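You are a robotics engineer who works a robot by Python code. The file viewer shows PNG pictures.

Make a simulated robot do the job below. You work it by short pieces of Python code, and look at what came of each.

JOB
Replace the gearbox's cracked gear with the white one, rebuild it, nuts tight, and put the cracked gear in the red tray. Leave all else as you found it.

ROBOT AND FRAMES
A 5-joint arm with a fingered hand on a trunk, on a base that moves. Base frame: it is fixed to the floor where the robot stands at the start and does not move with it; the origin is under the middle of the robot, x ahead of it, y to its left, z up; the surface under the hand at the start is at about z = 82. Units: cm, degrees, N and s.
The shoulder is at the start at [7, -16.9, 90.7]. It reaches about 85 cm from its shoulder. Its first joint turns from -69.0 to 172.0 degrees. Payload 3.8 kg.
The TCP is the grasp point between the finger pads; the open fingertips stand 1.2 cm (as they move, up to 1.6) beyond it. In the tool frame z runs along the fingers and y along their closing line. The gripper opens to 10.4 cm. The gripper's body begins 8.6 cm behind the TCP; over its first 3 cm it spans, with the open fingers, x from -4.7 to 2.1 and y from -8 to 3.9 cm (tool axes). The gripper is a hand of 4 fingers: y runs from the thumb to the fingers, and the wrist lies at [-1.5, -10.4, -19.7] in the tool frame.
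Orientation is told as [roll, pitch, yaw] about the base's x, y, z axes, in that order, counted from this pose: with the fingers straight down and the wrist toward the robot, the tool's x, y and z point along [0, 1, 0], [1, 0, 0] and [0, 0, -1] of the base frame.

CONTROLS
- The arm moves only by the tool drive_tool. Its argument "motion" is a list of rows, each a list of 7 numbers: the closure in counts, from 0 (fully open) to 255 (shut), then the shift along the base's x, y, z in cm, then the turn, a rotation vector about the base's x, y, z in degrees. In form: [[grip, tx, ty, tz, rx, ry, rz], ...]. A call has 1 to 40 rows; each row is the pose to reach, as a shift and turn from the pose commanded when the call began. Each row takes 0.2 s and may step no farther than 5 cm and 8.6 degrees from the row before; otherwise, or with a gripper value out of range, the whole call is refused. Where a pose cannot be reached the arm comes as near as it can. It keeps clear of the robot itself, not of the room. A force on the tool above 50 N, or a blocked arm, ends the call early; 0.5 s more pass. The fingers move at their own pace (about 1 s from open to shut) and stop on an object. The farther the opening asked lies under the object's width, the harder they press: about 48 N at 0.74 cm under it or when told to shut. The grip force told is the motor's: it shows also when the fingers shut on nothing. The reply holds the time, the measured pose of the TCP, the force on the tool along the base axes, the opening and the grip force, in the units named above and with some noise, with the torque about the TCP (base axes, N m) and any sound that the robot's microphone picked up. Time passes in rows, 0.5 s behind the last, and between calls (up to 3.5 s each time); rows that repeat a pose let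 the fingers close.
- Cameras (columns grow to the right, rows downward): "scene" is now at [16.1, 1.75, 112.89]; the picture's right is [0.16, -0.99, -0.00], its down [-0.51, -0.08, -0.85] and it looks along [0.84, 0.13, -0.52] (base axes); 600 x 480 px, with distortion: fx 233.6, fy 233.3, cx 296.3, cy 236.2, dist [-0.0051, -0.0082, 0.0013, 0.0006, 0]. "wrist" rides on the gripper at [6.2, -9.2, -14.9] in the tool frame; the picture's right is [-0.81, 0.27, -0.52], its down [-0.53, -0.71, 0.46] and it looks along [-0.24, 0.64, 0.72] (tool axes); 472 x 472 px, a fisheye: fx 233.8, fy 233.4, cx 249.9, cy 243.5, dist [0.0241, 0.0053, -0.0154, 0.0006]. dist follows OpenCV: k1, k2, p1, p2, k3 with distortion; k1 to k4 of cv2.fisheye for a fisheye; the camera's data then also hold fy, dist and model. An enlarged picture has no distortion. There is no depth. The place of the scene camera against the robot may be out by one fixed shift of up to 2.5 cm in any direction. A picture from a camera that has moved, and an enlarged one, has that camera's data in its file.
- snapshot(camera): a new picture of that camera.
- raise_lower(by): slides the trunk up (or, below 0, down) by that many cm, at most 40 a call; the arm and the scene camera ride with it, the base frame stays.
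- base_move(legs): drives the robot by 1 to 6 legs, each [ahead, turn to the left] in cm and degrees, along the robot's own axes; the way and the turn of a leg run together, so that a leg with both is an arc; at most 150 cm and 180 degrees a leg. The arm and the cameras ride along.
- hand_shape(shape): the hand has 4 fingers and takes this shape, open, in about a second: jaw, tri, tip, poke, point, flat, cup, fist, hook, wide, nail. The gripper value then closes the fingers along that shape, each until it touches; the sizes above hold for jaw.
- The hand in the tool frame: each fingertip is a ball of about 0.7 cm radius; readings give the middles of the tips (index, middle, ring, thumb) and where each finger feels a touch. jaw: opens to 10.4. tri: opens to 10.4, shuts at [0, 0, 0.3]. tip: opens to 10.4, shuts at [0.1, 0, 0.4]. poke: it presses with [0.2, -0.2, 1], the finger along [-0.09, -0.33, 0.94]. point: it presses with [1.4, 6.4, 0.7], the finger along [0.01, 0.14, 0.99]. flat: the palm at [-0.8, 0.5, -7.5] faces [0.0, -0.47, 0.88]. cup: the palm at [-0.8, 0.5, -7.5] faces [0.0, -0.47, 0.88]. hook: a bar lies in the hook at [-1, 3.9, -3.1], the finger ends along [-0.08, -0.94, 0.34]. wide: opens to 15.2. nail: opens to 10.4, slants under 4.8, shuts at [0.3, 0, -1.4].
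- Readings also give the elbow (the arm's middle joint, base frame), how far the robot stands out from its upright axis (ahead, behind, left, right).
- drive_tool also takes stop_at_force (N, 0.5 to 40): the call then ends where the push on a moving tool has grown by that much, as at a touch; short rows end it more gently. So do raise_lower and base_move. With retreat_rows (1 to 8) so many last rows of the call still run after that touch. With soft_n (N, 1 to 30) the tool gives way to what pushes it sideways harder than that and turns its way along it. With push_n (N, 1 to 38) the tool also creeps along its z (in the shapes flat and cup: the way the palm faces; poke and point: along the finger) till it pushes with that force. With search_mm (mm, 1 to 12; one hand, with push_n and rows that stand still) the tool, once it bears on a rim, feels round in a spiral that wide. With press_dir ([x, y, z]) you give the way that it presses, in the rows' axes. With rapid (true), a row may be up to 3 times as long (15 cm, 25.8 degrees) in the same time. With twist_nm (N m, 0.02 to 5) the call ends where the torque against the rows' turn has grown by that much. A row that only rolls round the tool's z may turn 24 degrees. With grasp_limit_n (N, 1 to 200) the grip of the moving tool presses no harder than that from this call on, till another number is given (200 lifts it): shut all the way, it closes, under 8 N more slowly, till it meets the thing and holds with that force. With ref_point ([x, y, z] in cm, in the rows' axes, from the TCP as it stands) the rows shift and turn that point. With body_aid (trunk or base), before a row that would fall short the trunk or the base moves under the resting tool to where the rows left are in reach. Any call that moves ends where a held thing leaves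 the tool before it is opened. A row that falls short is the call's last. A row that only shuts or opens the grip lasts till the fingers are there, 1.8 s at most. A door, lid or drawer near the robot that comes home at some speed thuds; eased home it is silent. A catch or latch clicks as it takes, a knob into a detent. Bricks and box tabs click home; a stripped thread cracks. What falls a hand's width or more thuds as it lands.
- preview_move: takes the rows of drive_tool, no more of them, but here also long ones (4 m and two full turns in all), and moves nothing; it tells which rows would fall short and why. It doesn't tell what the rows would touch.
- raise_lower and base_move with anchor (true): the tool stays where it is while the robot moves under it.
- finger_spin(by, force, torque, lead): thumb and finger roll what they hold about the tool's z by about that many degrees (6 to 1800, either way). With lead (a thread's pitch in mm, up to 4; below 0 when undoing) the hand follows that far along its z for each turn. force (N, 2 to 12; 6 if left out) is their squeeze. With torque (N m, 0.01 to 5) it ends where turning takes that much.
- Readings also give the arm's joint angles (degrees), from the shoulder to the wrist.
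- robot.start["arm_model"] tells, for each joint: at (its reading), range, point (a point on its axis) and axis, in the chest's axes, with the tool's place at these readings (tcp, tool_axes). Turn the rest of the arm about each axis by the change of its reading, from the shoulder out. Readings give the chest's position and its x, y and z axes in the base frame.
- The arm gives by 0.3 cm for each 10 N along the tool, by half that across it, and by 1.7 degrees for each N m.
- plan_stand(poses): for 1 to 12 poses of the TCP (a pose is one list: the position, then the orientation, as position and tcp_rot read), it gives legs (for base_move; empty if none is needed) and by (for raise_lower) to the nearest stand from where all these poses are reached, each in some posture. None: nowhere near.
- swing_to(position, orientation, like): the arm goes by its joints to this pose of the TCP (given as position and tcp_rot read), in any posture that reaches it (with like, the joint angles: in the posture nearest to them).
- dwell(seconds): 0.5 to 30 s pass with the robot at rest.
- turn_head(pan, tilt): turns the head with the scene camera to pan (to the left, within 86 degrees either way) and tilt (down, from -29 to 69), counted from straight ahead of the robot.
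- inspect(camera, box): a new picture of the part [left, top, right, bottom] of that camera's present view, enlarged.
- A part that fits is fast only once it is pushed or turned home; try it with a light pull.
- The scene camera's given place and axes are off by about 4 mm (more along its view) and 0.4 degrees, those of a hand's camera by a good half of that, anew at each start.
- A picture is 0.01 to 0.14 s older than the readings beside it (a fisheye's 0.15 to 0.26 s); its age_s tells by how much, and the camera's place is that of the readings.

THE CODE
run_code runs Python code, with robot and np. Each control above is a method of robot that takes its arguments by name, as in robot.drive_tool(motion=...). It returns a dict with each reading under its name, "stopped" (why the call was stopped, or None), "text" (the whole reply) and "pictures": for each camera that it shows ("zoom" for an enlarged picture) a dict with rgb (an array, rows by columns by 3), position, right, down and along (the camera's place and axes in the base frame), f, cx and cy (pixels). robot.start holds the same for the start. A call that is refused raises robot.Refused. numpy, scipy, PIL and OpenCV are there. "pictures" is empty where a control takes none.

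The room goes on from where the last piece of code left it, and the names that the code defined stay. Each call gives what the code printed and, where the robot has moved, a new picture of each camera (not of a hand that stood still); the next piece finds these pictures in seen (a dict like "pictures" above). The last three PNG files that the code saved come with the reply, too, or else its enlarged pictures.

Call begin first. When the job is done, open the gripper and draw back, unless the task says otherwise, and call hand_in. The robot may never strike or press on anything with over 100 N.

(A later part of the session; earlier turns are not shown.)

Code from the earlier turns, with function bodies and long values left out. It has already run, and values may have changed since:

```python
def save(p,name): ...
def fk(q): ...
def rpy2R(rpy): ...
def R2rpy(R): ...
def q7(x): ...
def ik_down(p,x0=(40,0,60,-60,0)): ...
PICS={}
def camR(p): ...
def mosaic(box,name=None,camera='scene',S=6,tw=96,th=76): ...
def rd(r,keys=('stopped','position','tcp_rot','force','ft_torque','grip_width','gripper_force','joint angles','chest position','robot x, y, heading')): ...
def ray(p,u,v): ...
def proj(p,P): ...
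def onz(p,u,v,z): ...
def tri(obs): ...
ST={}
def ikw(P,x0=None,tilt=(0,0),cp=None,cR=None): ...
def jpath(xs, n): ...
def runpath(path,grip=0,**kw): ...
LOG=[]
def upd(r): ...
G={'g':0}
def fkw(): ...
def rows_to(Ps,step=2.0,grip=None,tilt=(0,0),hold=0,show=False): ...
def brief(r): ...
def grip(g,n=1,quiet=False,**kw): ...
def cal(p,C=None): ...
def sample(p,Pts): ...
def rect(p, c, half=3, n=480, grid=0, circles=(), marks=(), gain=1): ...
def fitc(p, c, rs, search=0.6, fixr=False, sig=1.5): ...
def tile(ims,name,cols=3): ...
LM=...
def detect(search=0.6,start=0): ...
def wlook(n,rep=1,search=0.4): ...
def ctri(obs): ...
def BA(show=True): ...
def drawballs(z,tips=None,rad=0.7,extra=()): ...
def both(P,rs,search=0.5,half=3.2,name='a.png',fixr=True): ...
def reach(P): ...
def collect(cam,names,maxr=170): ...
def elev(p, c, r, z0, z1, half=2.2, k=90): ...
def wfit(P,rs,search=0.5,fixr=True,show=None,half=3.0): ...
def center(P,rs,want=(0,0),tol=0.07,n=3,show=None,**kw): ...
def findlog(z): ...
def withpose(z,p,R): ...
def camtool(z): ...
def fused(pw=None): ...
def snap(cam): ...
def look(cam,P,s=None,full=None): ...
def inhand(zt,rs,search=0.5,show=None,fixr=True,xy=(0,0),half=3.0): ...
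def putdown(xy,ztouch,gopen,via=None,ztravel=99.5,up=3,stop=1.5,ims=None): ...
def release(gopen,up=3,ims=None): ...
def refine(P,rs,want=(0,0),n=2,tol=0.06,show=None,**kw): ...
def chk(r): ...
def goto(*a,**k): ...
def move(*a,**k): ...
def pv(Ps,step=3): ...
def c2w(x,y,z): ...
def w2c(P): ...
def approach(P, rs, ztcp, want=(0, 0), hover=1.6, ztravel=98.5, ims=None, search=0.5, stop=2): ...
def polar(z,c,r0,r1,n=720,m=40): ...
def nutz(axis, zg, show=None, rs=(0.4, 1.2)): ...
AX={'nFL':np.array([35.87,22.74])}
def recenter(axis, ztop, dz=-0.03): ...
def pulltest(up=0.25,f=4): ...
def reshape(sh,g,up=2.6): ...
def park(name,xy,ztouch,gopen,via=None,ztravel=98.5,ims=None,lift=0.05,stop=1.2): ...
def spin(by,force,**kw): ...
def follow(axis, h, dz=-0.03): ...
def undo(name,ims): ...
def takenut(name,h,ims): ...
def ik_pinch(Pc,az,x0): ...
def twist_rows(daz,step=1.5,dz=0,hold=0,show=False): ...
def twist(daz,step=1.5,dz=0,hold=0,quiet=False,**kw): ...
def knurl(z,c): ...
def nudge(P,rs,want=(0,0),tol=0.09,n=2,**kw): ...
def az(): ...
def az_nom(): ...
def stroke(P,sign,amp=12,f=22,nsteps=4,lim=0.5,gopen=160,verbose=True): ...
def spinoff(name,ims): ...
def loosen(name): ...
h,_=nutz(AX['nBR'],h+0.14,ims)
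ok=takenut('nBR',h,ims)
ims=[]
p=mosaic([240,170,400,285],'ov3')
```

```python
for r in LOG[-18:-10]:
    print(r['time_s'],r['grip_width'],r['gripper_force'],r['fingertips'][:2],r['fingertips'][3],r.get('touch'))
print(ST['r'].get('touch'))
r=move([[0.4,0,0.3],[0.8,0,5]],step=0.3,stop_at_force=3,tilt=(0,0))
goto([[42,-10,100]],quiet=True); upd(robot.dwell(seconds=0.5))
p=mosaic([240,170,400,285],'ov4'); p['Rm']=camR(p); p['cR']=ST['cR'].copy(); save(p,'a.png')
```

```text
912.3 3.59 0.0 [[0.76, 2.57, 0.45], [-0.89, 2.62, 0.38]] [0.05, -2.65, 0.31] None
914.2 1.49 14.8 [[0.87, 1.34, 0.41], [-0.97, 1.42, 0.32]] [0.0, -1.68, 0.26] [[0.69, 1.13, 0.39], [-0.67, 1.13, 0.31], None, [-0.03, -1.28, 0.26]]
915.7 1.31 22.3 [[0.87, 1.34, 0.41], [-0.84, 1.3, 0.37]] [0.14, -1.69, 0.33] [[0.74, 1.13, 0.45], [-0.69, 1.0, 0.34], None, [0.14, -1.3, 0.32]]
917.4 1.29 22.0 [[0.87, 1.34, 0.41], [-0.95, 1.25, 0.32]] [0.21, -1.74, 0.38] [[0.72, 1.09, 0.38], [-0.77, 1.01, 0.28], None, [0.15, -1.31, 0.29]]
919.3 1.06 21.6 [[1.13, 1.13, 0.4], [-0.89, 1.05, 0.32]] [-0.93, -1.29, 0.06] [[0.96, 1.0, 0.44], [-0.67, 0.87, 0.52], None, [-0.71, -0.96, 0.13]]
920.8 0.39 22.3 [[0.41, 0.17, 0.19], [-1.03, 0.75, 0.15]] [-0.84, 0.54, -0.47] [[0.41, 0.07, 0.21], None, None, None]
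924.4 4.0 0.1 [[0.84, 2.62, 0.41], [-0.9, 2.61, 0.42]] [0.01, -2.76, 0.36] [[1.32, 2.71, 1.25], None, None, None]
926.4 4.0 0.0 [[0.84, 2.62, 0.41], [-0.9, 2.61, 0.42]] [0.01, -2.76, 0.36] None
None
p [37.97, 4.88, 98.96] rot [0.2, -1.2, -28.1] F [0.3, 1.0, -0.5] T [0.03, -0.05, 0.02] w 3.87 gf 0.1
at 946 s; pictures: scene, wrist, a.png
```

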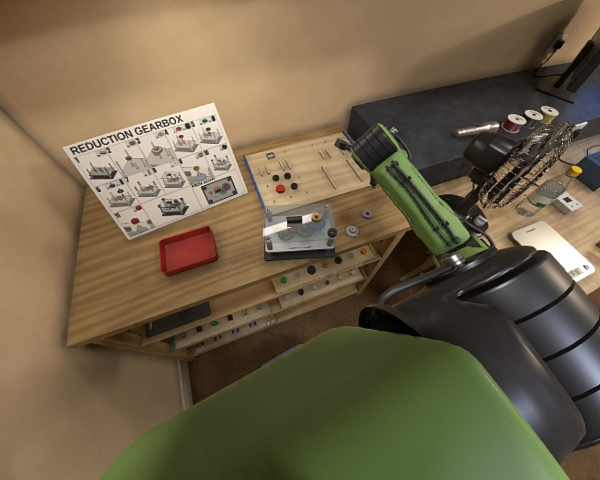

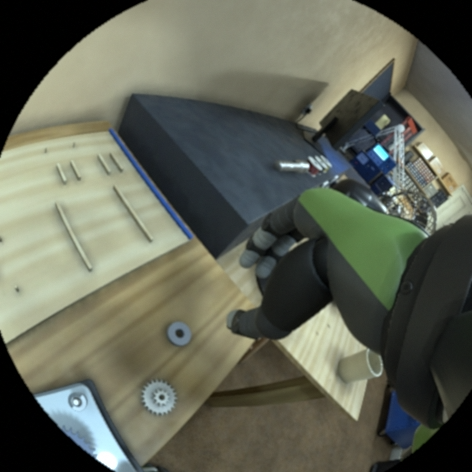

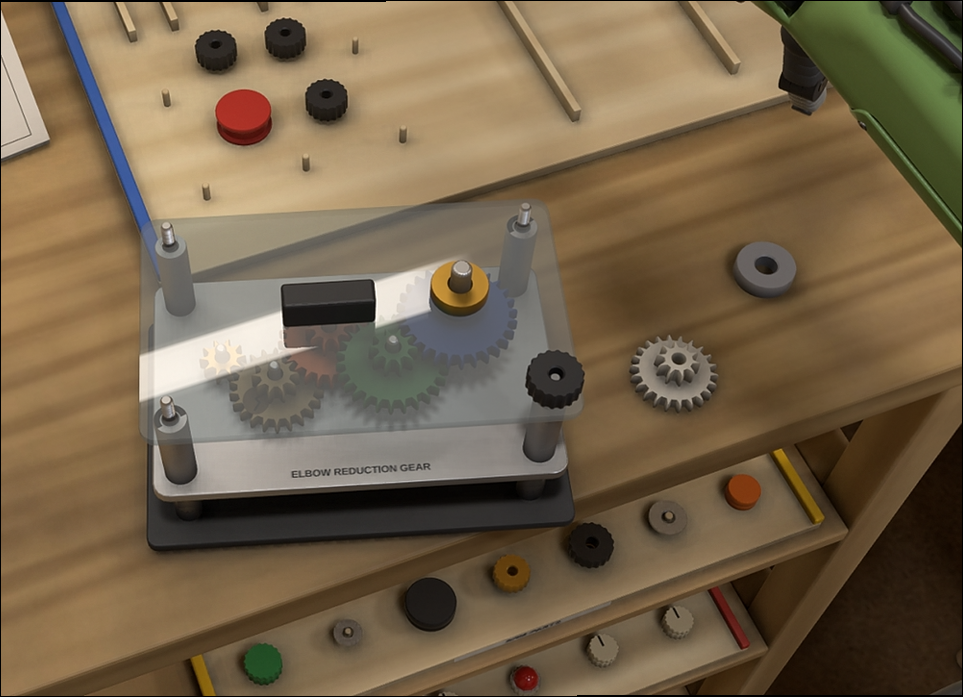

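```python
ORIG={n:LM[n][0].copy() for n in ('nFL','nBL','nFR','nBR','red')}
p=PICS['ov4']; pc=cal(p)
est={'nFL':onz(pc,166,401,93.45),'nBL':onz(pc,167,227,93.45),'nBR':onz(pc,525,208,93.45),'nFR':onz(pc,555,373,93.96),'red':onz(pc,462,267,94.55)}
def pose_from(est):
    ks=list(est); A=np.array([ORIG[k][:2] for k in ks]); B=np.array([est[k][:2] for k in ks]); a=A-A.mean(0); b=B-B.mean(0)
    th=np.arctan2((a[:,0]*b[:,1]-a[:,1]*b[:,0]).sum(),(a*b).sum()); R=np.array([[np.cos(th),-np.sin(th)],[np.sin(th),np.cos(th)]])
    C0=np.mean([ORIG[k][:2] for k in ('nFL','nBL','nFR','nBR')],0); C=B.mean(0)+R@(C0-A.mean(0))
    print('turn %.2f'%np.degrees(th),'centre shift',C-C0,'res',np.abs(a@R.T-b).max().round(3)); return R,C,C0
print(est); pose_from(est)
for tl in (0.2,0.3):
    for P in ((28.5,8,94),(31,7,94),(35,6,94),(28.5,8,98)):
        x,t,R,pts=ikw(np.array(P,float),np.array([0,20,130,-100,40.]),tilt=(tl*0.93,-tl*0.37)); print(tl,P,np.round(x),R2rpy(R),R[:,2],np.linalg.norm(t-P).round(2),pts[3])
```

```text
{'nFL': array([35.65, 23.86, 93.45]), 'nBL': array([45.45, 21.89, 93.45]), 'nBR': array([42.05,  4.68, 93.45]), 'nFR': array([32.25,  6.65, 93.96]), 'red': array([38.62,  9.08, 94.55])}
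turn -16.69 centre shift [-2.77 -0.23] res 0.05
0.2 (28.5, 8, 94) [  -4.   14.  143. -114.  -13.] [-19.53  15.15  20.87] [-0.11 -0.4  -0.91] 0.08 [ 2.57  1.82 96.33]
0.2 (31, 7, 94) [  -9.   22.  143. -104.   33.] [ -3.84   1.4  -12.62] [-0.04 -0.06 -1.  ] 0.01 [ 1.23 -3.31 97.9 ]
0.2 (35, 6, 94) [-15.  29. 140. -82.  35.] [ -3.34 -11.06  -4.79] [ 0.19 -0.07 -0.98] 0.0 [ -0.75  -7.77 100.12]
0.2 (28.5, 8, 98) [  -1.   14.  143. -114.  -23.] [-23.88  14.61  27.79] [-0.02 -0.47 -0.88] 3.13 [ 4.42  2.29 96.4 ]
0.3 (28.5, 8, 94) [  -4.   13.  143. -114.  -19.] [-20.98  16.43  25.05] [-0.09 -0.44 -0.9 ] 0.07 [ 2.52  2.16 96.25]
0.3 (31, 7, 94) [  -9.   21.  143. -104.   25.] [-7.34  1.43 -6.37] [-0.04 -0.12 -0.99] 0.01 [ 1.19 -2.99 97.77]
0.3 (35, 6, 94) [-20.  34. 140. -71.  31.] [ -8.05 -15.56   6.1 ] [ 0.28 -0.11 -0.95] 0.0 [ -2.52 -10.32 101.91]
0.3 (28.5, 8, 98) [  -1.   14.  143. -114.  -23.] [-23.93  14.66  27.93] [-0.01 -0.47 -0.88] 3.13 [ 4.42  2.3  96.4 ]
at 946 s; pictures: none, as the robot has not moved
```

```python
goto([[42,0,100]],quiet=True)
r=upd(robot.base_move(legs=[[-12,0]])); rd(r)
grip(200)
N0=np.array([32.25,6.65,93.96])
def tilt_for(P,fw):
    x,t,R,_=ikw(np.array(P,float)); return tuple(fw*R[:2,1])
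tl=tilt_for(N0,0.2)
x,t,R,_=ikw(N0,tilt=tl); yd=R[:,1].copy(); yd[2]=0; yd/=np.linalg.norm(yd); print(R2rpy(R),yd)
P=N0-yd*5.0; P[2]=99
goto([P],tilt=tl); P[2]=93.6
r=goto([P],tilt=tl,step=0.5,stop_at_force=2)
ims=[]; c,t,z=wfit(N0,[0.4,1.2],show=ims); print(ST['r']['fingertips'])
ims.append(look('scene',N0)['rgb']); tile(ims,'a.png')
```

```text
{'stopped': None, 'position': [30.35, -2.33, 100.03], 'tcp_rot': [-0.3, -2.7, -39.1], 'force': [0.7, 0.7, 0.2], 'ft_torque': [0.01, -0.01, -0.01], 'grip_width': 3.87, 'gripper_force': 0.1, 'joint angles': [12.7, 30.9, 0.0, 126.6, 0.0, -113.9, 51.2], 'chest position': [-21.71, 22.1, 129.39], 'robot x, y, heading': [-21.44, 22.1, 12.3]}
p [30.31, -2.44, 100.17] rot [-0.3, -2.8, -39.1] F [-0.6, 0.4, 0.1] T [-0.04, -0.04, -0.03] w 2.2 gf 0.0  {'mean force': [-0.04, 0.13, -0.28]}
[ -1.95 -11.37  -3.76] [ 1.   -0.07  0.  ]
p [27.18, 6.99, 98.88] rot [-1.9, -11.5, -4.4] F [0.1, 0.0, 0.2] T [0.02, -0.03, 0.02] w 2.11 gf 0.0  
p [27.23, 6.87, 93.59] rot [-2.2, -11.2, -1.4] F [0.4, -0.3, 0.4] T [-0.01, -0.04, -0.03] w 2.11 gf 0.0  
wrist fit [32.13  7.07 93.96] [0.4 1.2] 0.38 tool [0.33 4.89 0.53]
[[0.76, 1.69, 0.39], [-0.91, 1.79, 0.42], [-2.44, -0.65, -5.47], [-0.03, -1.84, 0.28]]
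at 956 s; pictures: scene, wrist, a.png
```

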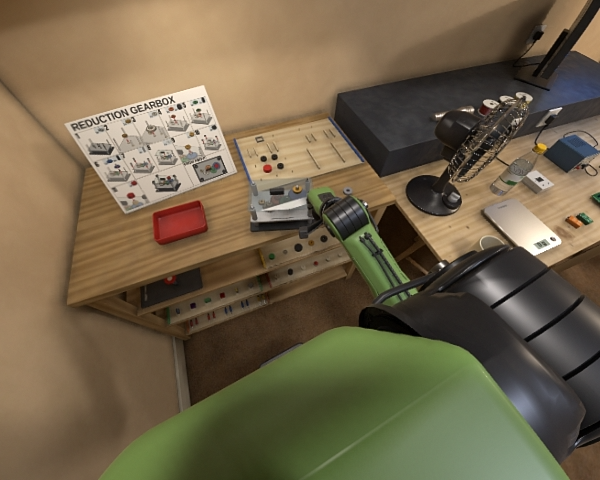

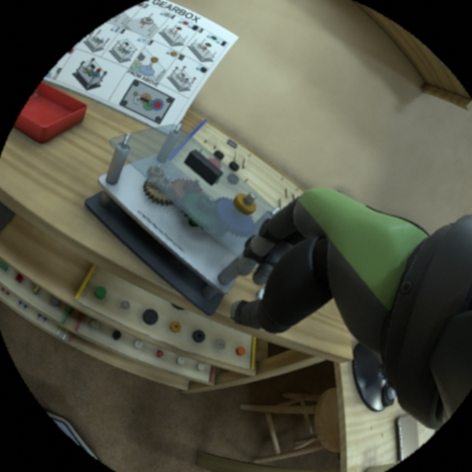

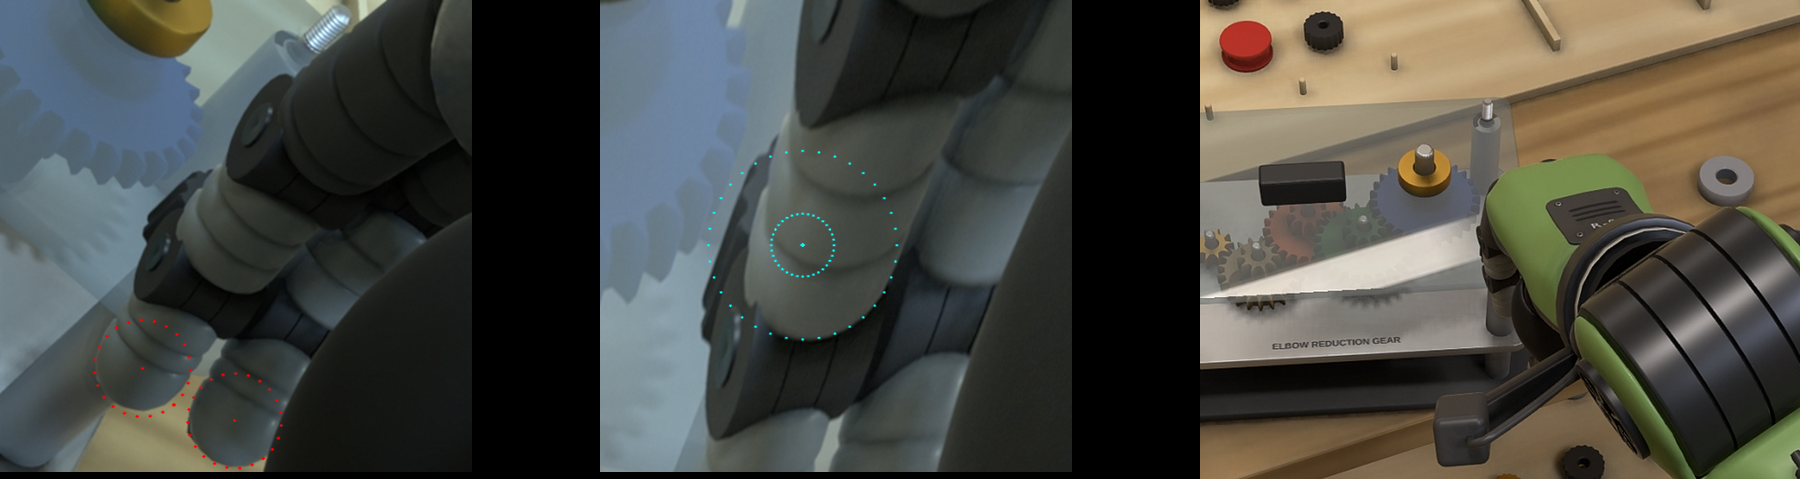

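```python
def gpose(show=None,guess=None,keys=('nFL','nBL','nBR','red'),search=0.9):
    global GP
    R,C,C0=GP; full=snap('scene'); est={}
    for k in keys:
        zz=94.58 if k=='red' else 93.45; P=np.r_[C+R@(ORIG[k][:2]-C0),zz]
        z=look('scene',P,full=full); c,rs,s=fitc(z,P,[0.3] if k=='red' else [0.17],search=search,fixr=True)
        est[k]=c
        if show is not None: show.append(rect(z,P,half=1.6,n=200,circles=[(c[0],c[1],rs[0])]))
    return est
GP=pose_from(est)
def push(d,**kw):
    return move(d,step=0.15,tilt=tl,hold=2,**kw)
r=push([2.2,-0.15,0],stop_at_force=3); print(r['fingertips'])
ims=[]; e=gpose(ims); print(e); tile(ims,'b.png',4)
tile([look('wrist',ST['p']+[2,0,0],s=110)['rgb'],look('scene',N0+[4,6,0],s=110)['rgb']],'a.png')
```

```text
turn -16.69 centre shift [-2.77 -0.23] res 0.05
p [28.2, 6.85, 93.75] rot [-2.5, -11.4, -1.5] F [-1.1, -1.0, 1.2] T [0.02, -0.03, -0.04] w 2.19 gf 0.0 STOP:stopped in row 9: the force on the tool changed by as much as was asked; the commanded pose now lies on the row's line, as far along as the tool got {'touch': [None, [-0.58, 3.14, 0.18], None, None], 'stopped in row 9': "the force on the tool changed by as much as was asked; the commanded pose now lies on the row's line, as far along as the tool got"}
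[[0.76, 1.69, 0.39], [-0.97, 1.8, 0.33], [-2.44, -0.65, -5.47], [-0.03, -1.84, 0.28]]
{'nFL': array([35.78, 23.88, 93.45]), 'nBL': array([45.61, 21.98, 93.45]), 'nBR': array([41.79,  4.65, 93.45]), 'red': array([38.39,  9.04, 94.58])}
at 958 s; pictures: scene, wrist, b.png, a.png
```

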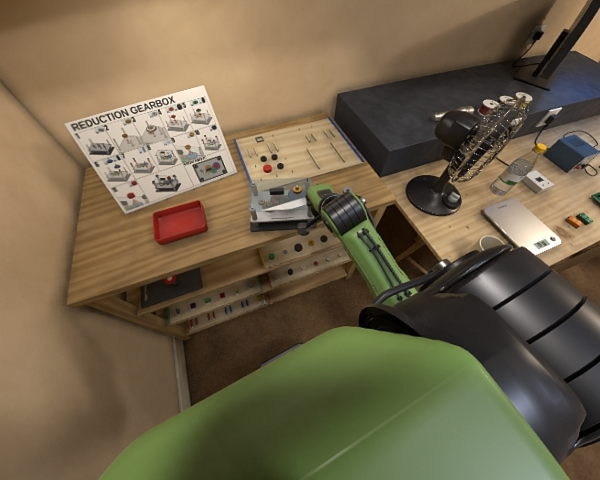

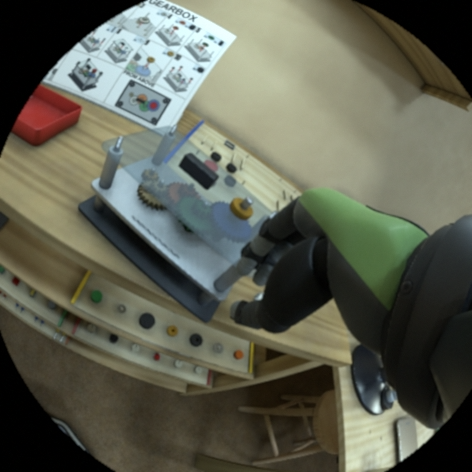

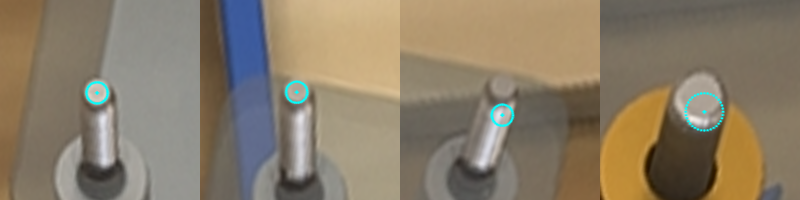

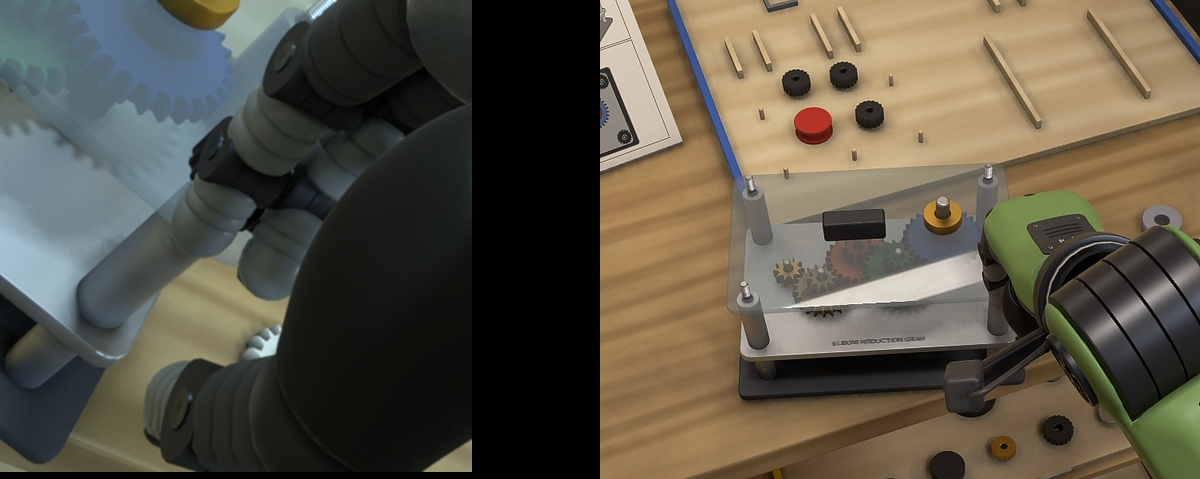

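```python
r=push([[0.9,-0.2,-0.1],[1.8,-0.5,-0.1]],stop_at_force=15); print(r['fingertips'])
def topview(name='a.png',c=(41,14,93.45),half=14,s=130,grid=2,n=840):
    p=mosaic_at(c,s); im=rect(p,list(c),half=half,n=n,grid=grid,marks=[ORIG[k][:2] for k in ORIG]); tile([im],name); return p
def mosaic_at(c,s=130):
    full=snap('scene'); u,v=proj(cal(full),c)[0]
    p=mosaic([u-s*0.55,v-s*0.42,u+s*0.55,v+s*0.42]); p['Rm']=camR(p); p['cR']=ST['cR'].copy(); return p
p=topview(s=100)
```

```text
p [28.94, 6.32, 93.96] rot [-1.7, -11.6, -3.6] F [-14.3, -1.7, 4.3] T [-0.02, -0.16, -0.03] w 2.3 gf 0.0 STOP:stopped in row 12: the force on the tool changed by as much as was asked; the commanded pose now lies on the row's line, as far along as the tool got {'touch': [[0.76, 2.49, 0.44], [-0.44, 2.98, 0.44], None, None], 'stopped in row 12': "the force on the tool changed by as much as was asked; the commanded pose now lies on the row's line, as far along as the tool got"}
[[0.84, 1.7, 0.46], [-0.8, 1.99, 0.38], [-2.44, -0.65, -5.47], [-0.03, -1.84, 0.28]]
at 961 s; pictures: scene, wrist, a.png
```

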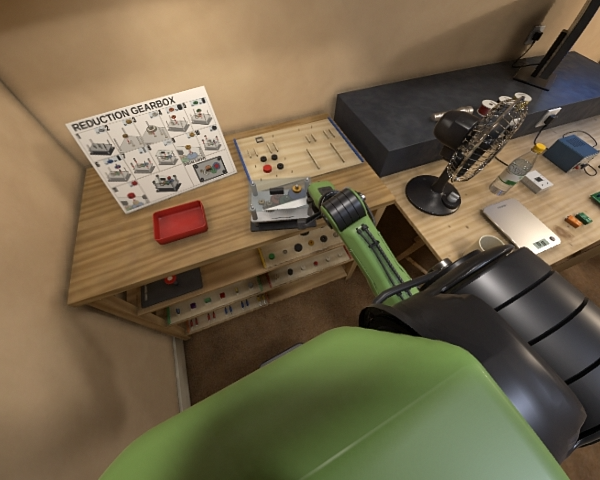

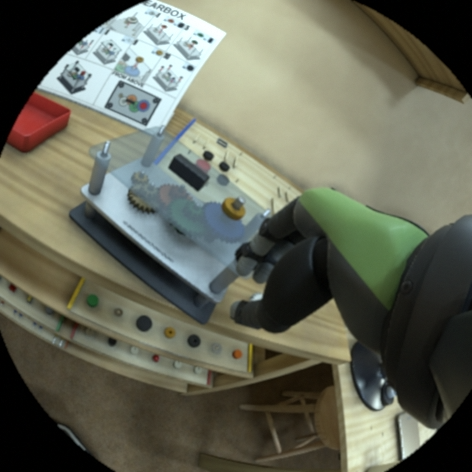

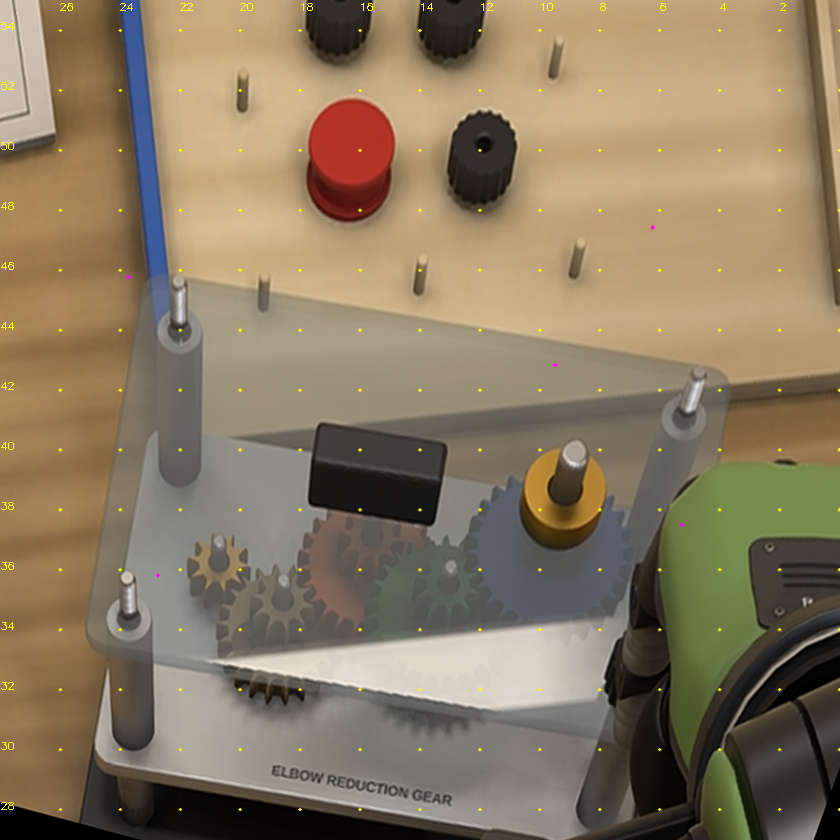

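```python
r=push([[2.2,-0.65,-0.15]],stop_at_force=8); print(r['fingertips'])
p=topview(s=100)
```

```text
p [30.97, 5.77, 93.72] rot [-1.5, -11.6, -5.4] F [-14.9, -3.6, 6.7] T [-0.01, -0.18, -0.1] w 2.39 gf 0.1  {'mean force': [-15.55, -3.97, 6.6], 'touch': [[0.6, 2.9, 0.48], [-0.47, 2.96, 0.23], None, None]}
[[0.87, 2.07, 0.41], [-0.88, 1.92, 0.44], [-2.44, -0.65, -5.47], [-0.03, -1.84, 0.28]]
at 965 s; pictures: scene, wrist, a.png
```

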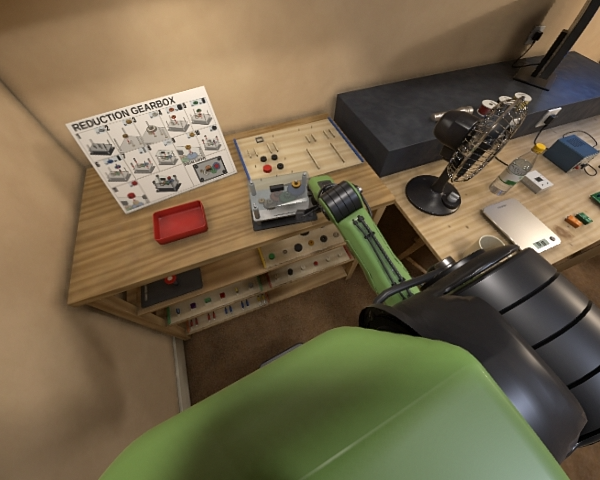

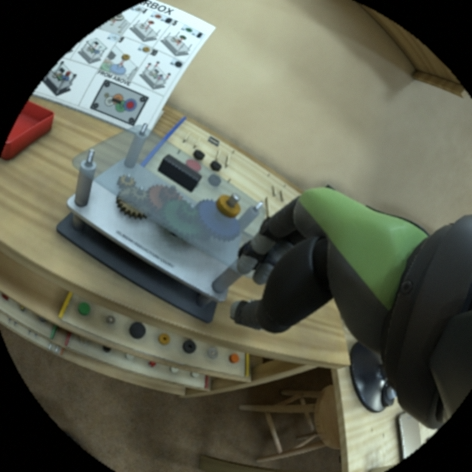

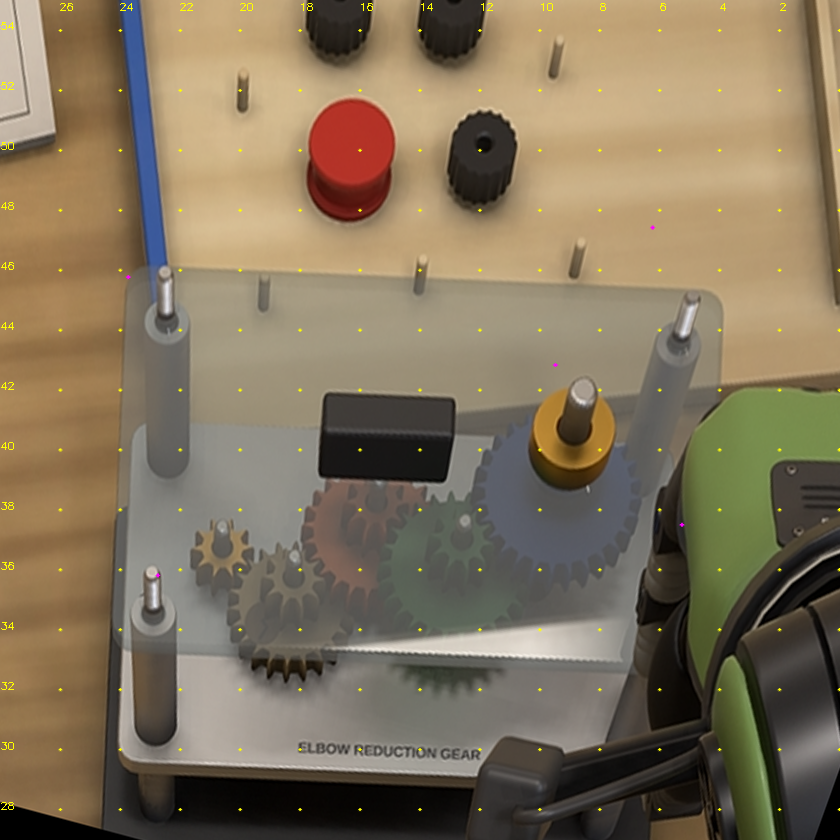

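```python
r=push([[2.25,-0.1,-0.1]],stop_at_force=8); print(r['fingertips'])
r=push([[-2.5,0,0.3]]); 
r=move([0,0,5.5],step=1,tilt=tl)
goto([[32,-6,100]],quiet=True)
p=topview(s=100)
```

```text
p [32.35, 5.73, 94.05] rot [-1.6, -12.1, -5.4] F [-11.9, -0.2, 5.2] T [-0.03, -0.14, -0.12] w 2.33 gf 0.0 STOP:stopped in row 12: the force on the tool changed by as much as was asked; the commanded pose now lies on the row's line, as far along as the tool got {'touch': [[0.54, 3.07, 0.56], [-0.73, 2.69, 0.47], None, None], 'stopped in row 12': "the force on the tool changed by as much as was asked; the commanded pose now lies on the row's line, as far along as the tool got"}
[[0.92, 2.33, 0.56], [-0.83, 1.8, 0.45], [-2.44, -0.65, -5.47], [-0.03, -1.84, 0.28]]
p [30.24, 5.71, 93.96] rot [-1.6, -11.2, -5.5] F [-0.1, -0.3, 0.1] T [0.0, -0.01, -0.03] w 2.31 gf 0.0  {'mean force': [-0.39, -0.06, -0.25]}
p [30.31, 5.91, 99.37] rot [-1.0, -11.5, -9.1] F [-0.3, -0.5, 0.1] T [0.01, -0.03, -0.02] w 2.31 gf 0.1
at 976 s; pictures: scene, wrist, a.png
```

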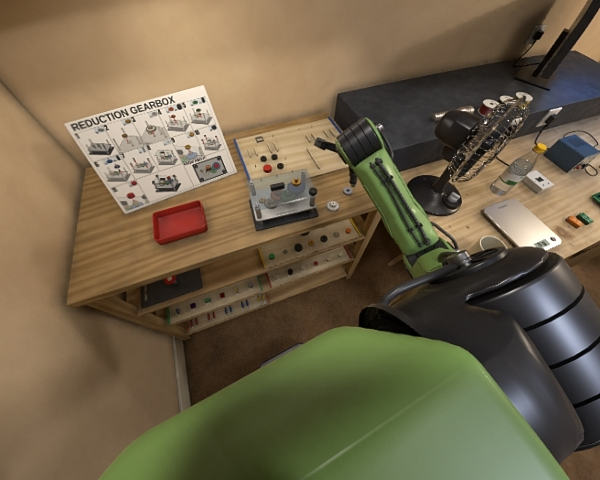

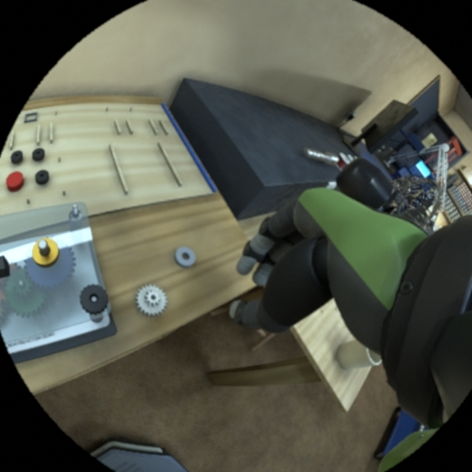

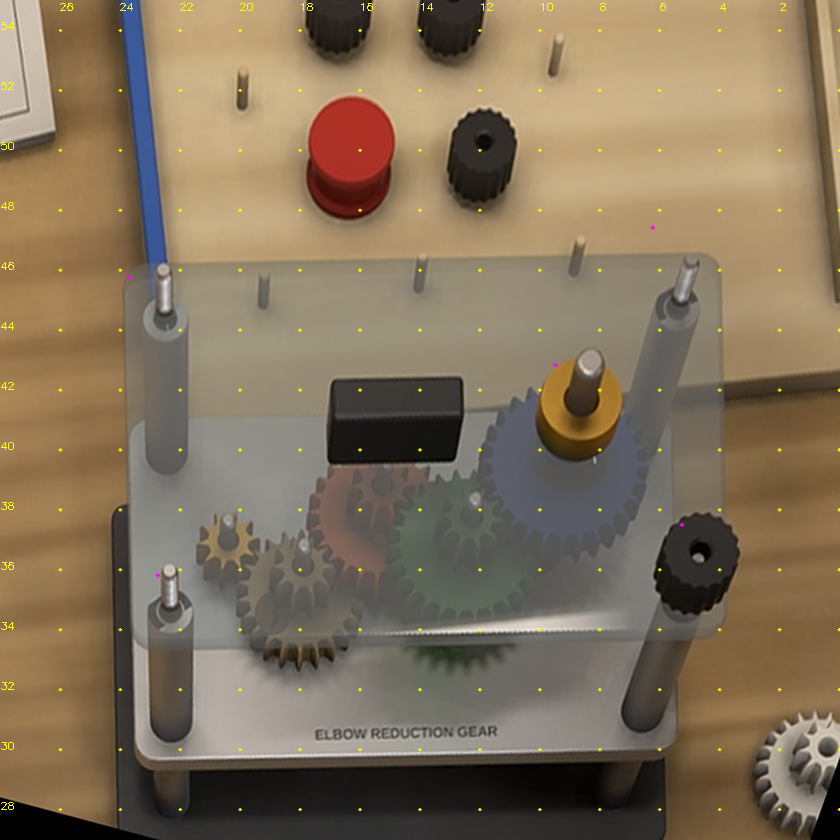

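```python
PICS['back1']=p
goto([[32,-2,100]],quiet=True)
r=upd(robot.base_move(legs=[[11.5,0]])); rd(r); upd(robot.dwell(seconds=1))
goto([[44,-9,99]],quiet=True); upd(robot.dwell(seconds=0.5))
p=mosaic_at([41,14,90],s=100); PICS['ov5']=p; save(p,'a.png')
ims=[]
G0={'nFL':(35.95,22.35,93.45),'nBL':(46.0,22.55,93.45),'nBR':(46.25,5.0,93.45),'nFR':(36.2,4.85,93.96),'red':(41.9,8.6,94.58)}
for n in ('back1','ov5'):
    for k,P in G0.items():
        ims.append(rect(PICS[n],P,half=1.5,n=300,grid=0.5))
tile(ims,'b.png',5)
```

```text
{'stopped': None, 'position': [43.17, 0.46, 99.9], 'tcp_rot': [-0.1, -0.5, -39.6], 'force': [0.2, -0.4, -0.3], 'ft_torque': [-0.04, 0.03, -0.01], 'grip_width': 2.31, 'gripper_force': 0.0, 'joint angles': [16.4, 29.0, 0.0, 122.0, 0.0, -114.2, 49.6], 'chest position': [-10.41, 24.52, 129.44], 'robot x, y, heading': [-10.57, 24.46, 12.4]}
at 981 s; pictures: scene, wrist, a.png, b.png
```

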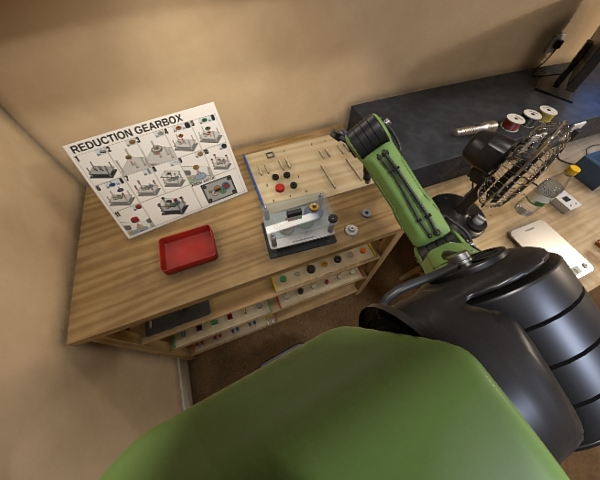

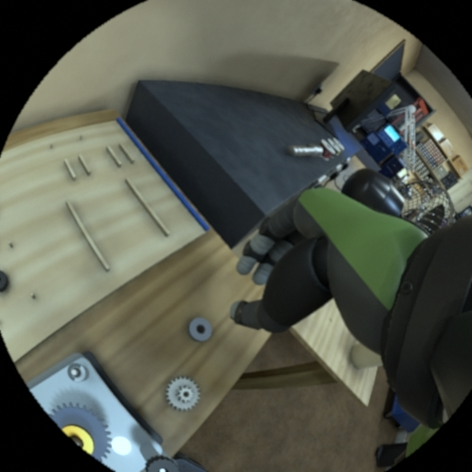

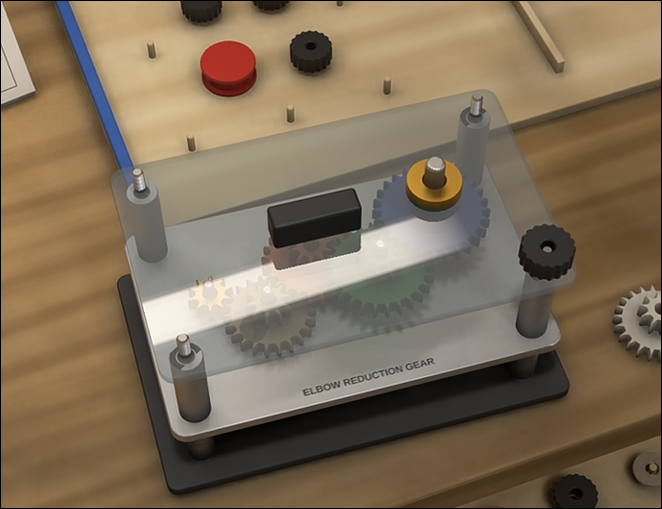

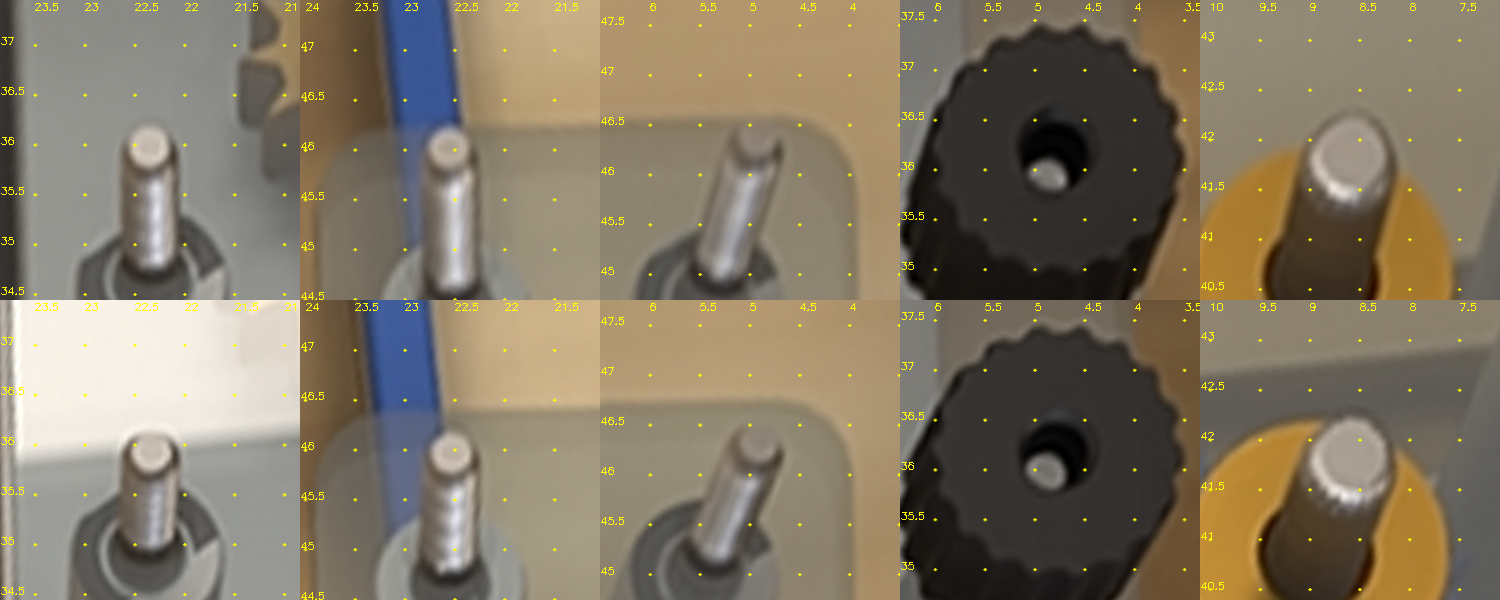

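```python
STUD={'nFL':np.array([35.88,22.33]),'nBL':np.array([45.9,22.49]),'nBR':np.array([46.2,4.92]),'nFR':np.array([36.18,4.82])}
SH=np.array([41.8,8.6])
AX['nFR']=STUD['nFR'].copy(); P=np.array([*AX['nFR'],93.96])
goto([[38,3,98]],quiet=True)
upd(robot.hand_shape(shape='tip')); G['g']=0; grip(165,quiet=True)
c,t,z=approach(P,[0.4,1.2],93.93,ztravel=None); c,t,z=nudge(P,[0.4,1.2],tol=0.1,n=1); print(knurl(z,c))
for i in range(4):
    r=spin(-90,12); c,t,z=wfit(P,[0.4,1.2]); print(knurl(z,c))
    if not r['stopped']: break
tile([z['rgb']],'a.png')
```

```text
wrist fit [36.28  4.77 93.96] [0.4 1.2] 0.55 tool [0.01 0.22 1.63]
p [36.3, 4.79, 93.99] rot [0.0, 0.0, -25.0] F [-1.3, 0.6, 0.8] T [0.0, 0.0, -0.02] w 3.54 gf 0.1  
wrist fit [36.3   4.74 93.96] [0.4 1.2] 0.56 tool [-0.08  0.03  0.01]
wrist fit [36.29  4.74 93.96] [0.4 1.2] 0.58 tool [-0.08  0.01  0.01]
0.9
spin -90 12 -> -96.0 4 None None w 2.91
wrist fit [36.31  4.7  93.96] [0.4 1.2] 0.55 tool [-0.12  0.05 -0.02]
-1.9
at 1002 s; pictures: scene, wrist, a.png
```

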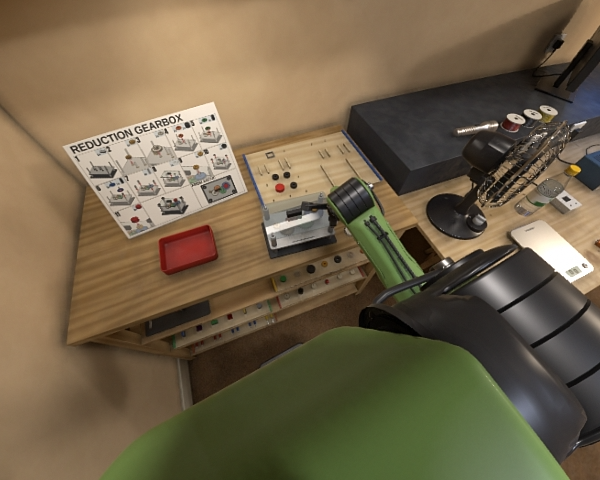

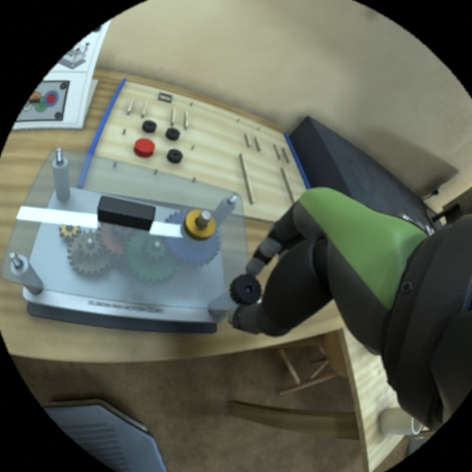

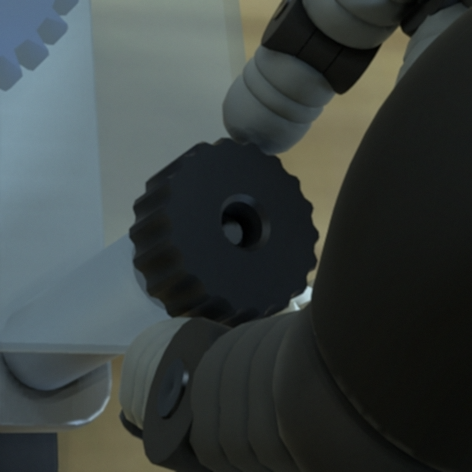

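```python
AX['nFR']=np.array([36.25,4.78]); ims=[]; h=94.05
for k,by in enumerate((-360,-360,-240)):
    follow(AX['nFR'],h+0.05)
    r=spin(by,4); h,_=nutz(AX['nFR'],h+0.14,ims if k>0 else None)
    if abs(r.get('fingers rolled',0))<abs(by)*0.8: raise Exception('short')
ok=takenut('nFR',h,ims); tile(ims,'a.png',4); print(ok)
```

```text
spin -360 4 -> -357.0 12 it turns too hard, or the strokes slip, at about 0.03 N m None w 2.84
nut top z 94.23 side err 0.03 score 0.59 tcp [36.35  4.83 94.05]
spin -360 4 -> -358.0 11 None None w 3.1
nut top z 94.37 side err 0.04 score 0.61 tcp [36.27  4.77 94.24]
spin -240 4 -> -240.0 8 None None w 2.94
nut top z 94.42 side err 0.05 score 0.62 tcp [36.19  4.77 94.42]
wrist fit [36.29  4.76 94.35] [0.4 1.2] 0.61 tool [ 0.02 -0.06  1.64]
p [36.13, 4.67, 94.31] rot [0.0, -0.2, -25.3] F [-0.9, 0.8, 0.8] T [0.0, -0.02, 0.0] w 3.77 gf 0.0  
wrist fit [36.23  4.67 94.35] [0.4 1.2] 0.62 tool [ 0.    0.08 -0.12]
p [36.13, 4.67, 94.31] rot [0.0, -0.3, -25.3] F [-0.3, -0.4, -0.2] T [0.01, -0.03, 0.01] w 2.17 gf 5.6  {'mean force': [0.11, -0.19, 0.01], 'touch': [[0.68, 1.21, 0.42], [-0.41, 1.08, 0.36], None, [0.17, -1.35, 0.32]]}
p [36.31, 4.76, 95.45] rot [0.2, -0.2, -26.7] F [0.4, 0.3, -0.3] T [-0.02, 0.0, 0.0] w 2.18 gf 5.0  {'mean force': [-0.06, 0.05, -0.12], 'touch': [[0.69, 1.19, 0.27], [-0.54, 0.97, 0.31], None, [0.08, -1.23, 0.3]]}
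in hand [ 0.07  0.09 -0.15] [0.4 1.2] 0.62 world [36.34  4.79 95.55]
True
at 1087 s; pictures: scene, wrist, a.png
```

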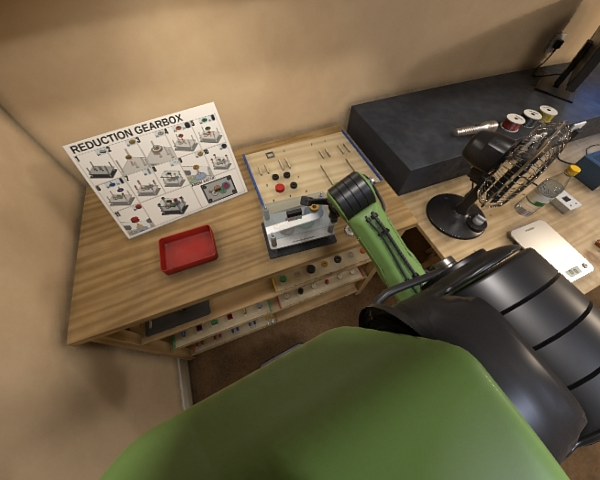

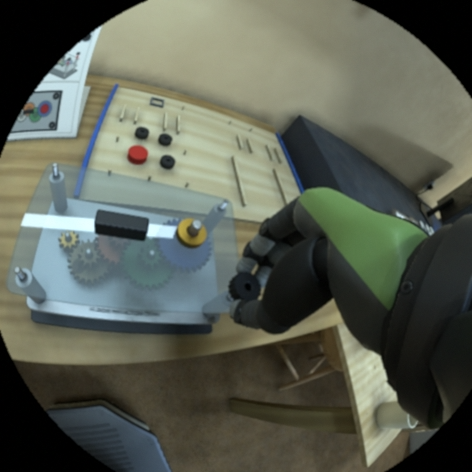

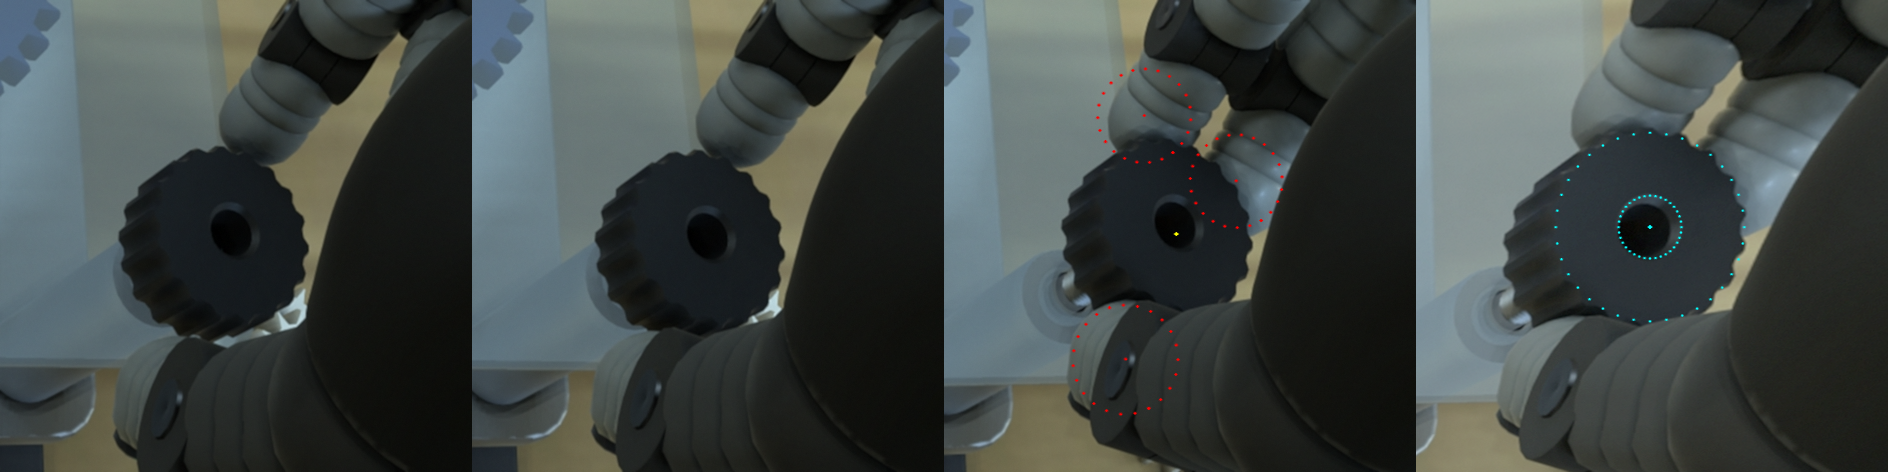

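```python
move([0,0,2.8],step=0.6,tilt=(0,0),quiet=True)
ims=[]; park('nFR',(61.3,6.0),84.2,170,ims=ims,via=[[44,3,98.5]]); tile(ims,'a.png',3)
ims=[]
for n in ('back1','ov5'):
    for zz in (93.2,93.4):
        c,rs,s=fitc(PICS[n],[*SH,zz],[1.3,0.55]); print(n,zz,c,rs,s); ims.append(rect(PICS[n],[*SH,zz],half=2,n=400,circles=[(c[0],c[1],a) for a in rs]))
tile(ims,'b.png',4)
```

```text
p [61.4, 6.07, 84.22] rot [0.1, -0.3, -13.2] F [0.2, -0.2, 0.3] T [-0.01, -0.01, 0.03] w 1.84 gf 5.1 STOP:stopped in row 13: the force on the tool changed by as much as was asked; the commanded pose now lies on the row's line, as far along as the tool got {'touch': [[0.86, 1.13, 0.43], [-0.45, 0.97, 0.35], None, [0.17, -1.31, 0.25]], 'stopped in row 13': "the force on the tool changed by as much as was asked; the commanded pose now lies on the row's line, as far along as the tool got"}
p [61.54, 5.94, 84.21] rot [0.1, -0.4, -13.3] F [0.7, 0.1, 0.2] T [-0.02, 0.01, -0.02] w 3.45 gf 0.0  {'mean force': [-0.01, -0.19, -0.03]}
p [61.46, 5.96, 87.21] rot [-0.1, 0.2, -14.1] F [0.6, 0.4, -0.9] T [-0.02, 0.03, -0.01] w 3.45 gf 0.0  
nFR (array([61.38,  5.94, 84.21]), [0.1, -0.3, -13.2])
back1 93.2 [41.93  8.55 93.2 ] [1.37 0.59] 0.7288341194400476
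back1 93.4 [41.74  8.6  93.4 ] [1.37 0.59] 0.7297215881932995
ov5 93.2 [41.9   8.53 93.2 ] [1.37 0.59] 0.8419682089784462
ov5 93.4 [41.75  8.59 93.4 ] [1.37 0.59] 0.8433332277049921
at 1101 s; pictures: scene, wrist, a.png, b.png
```

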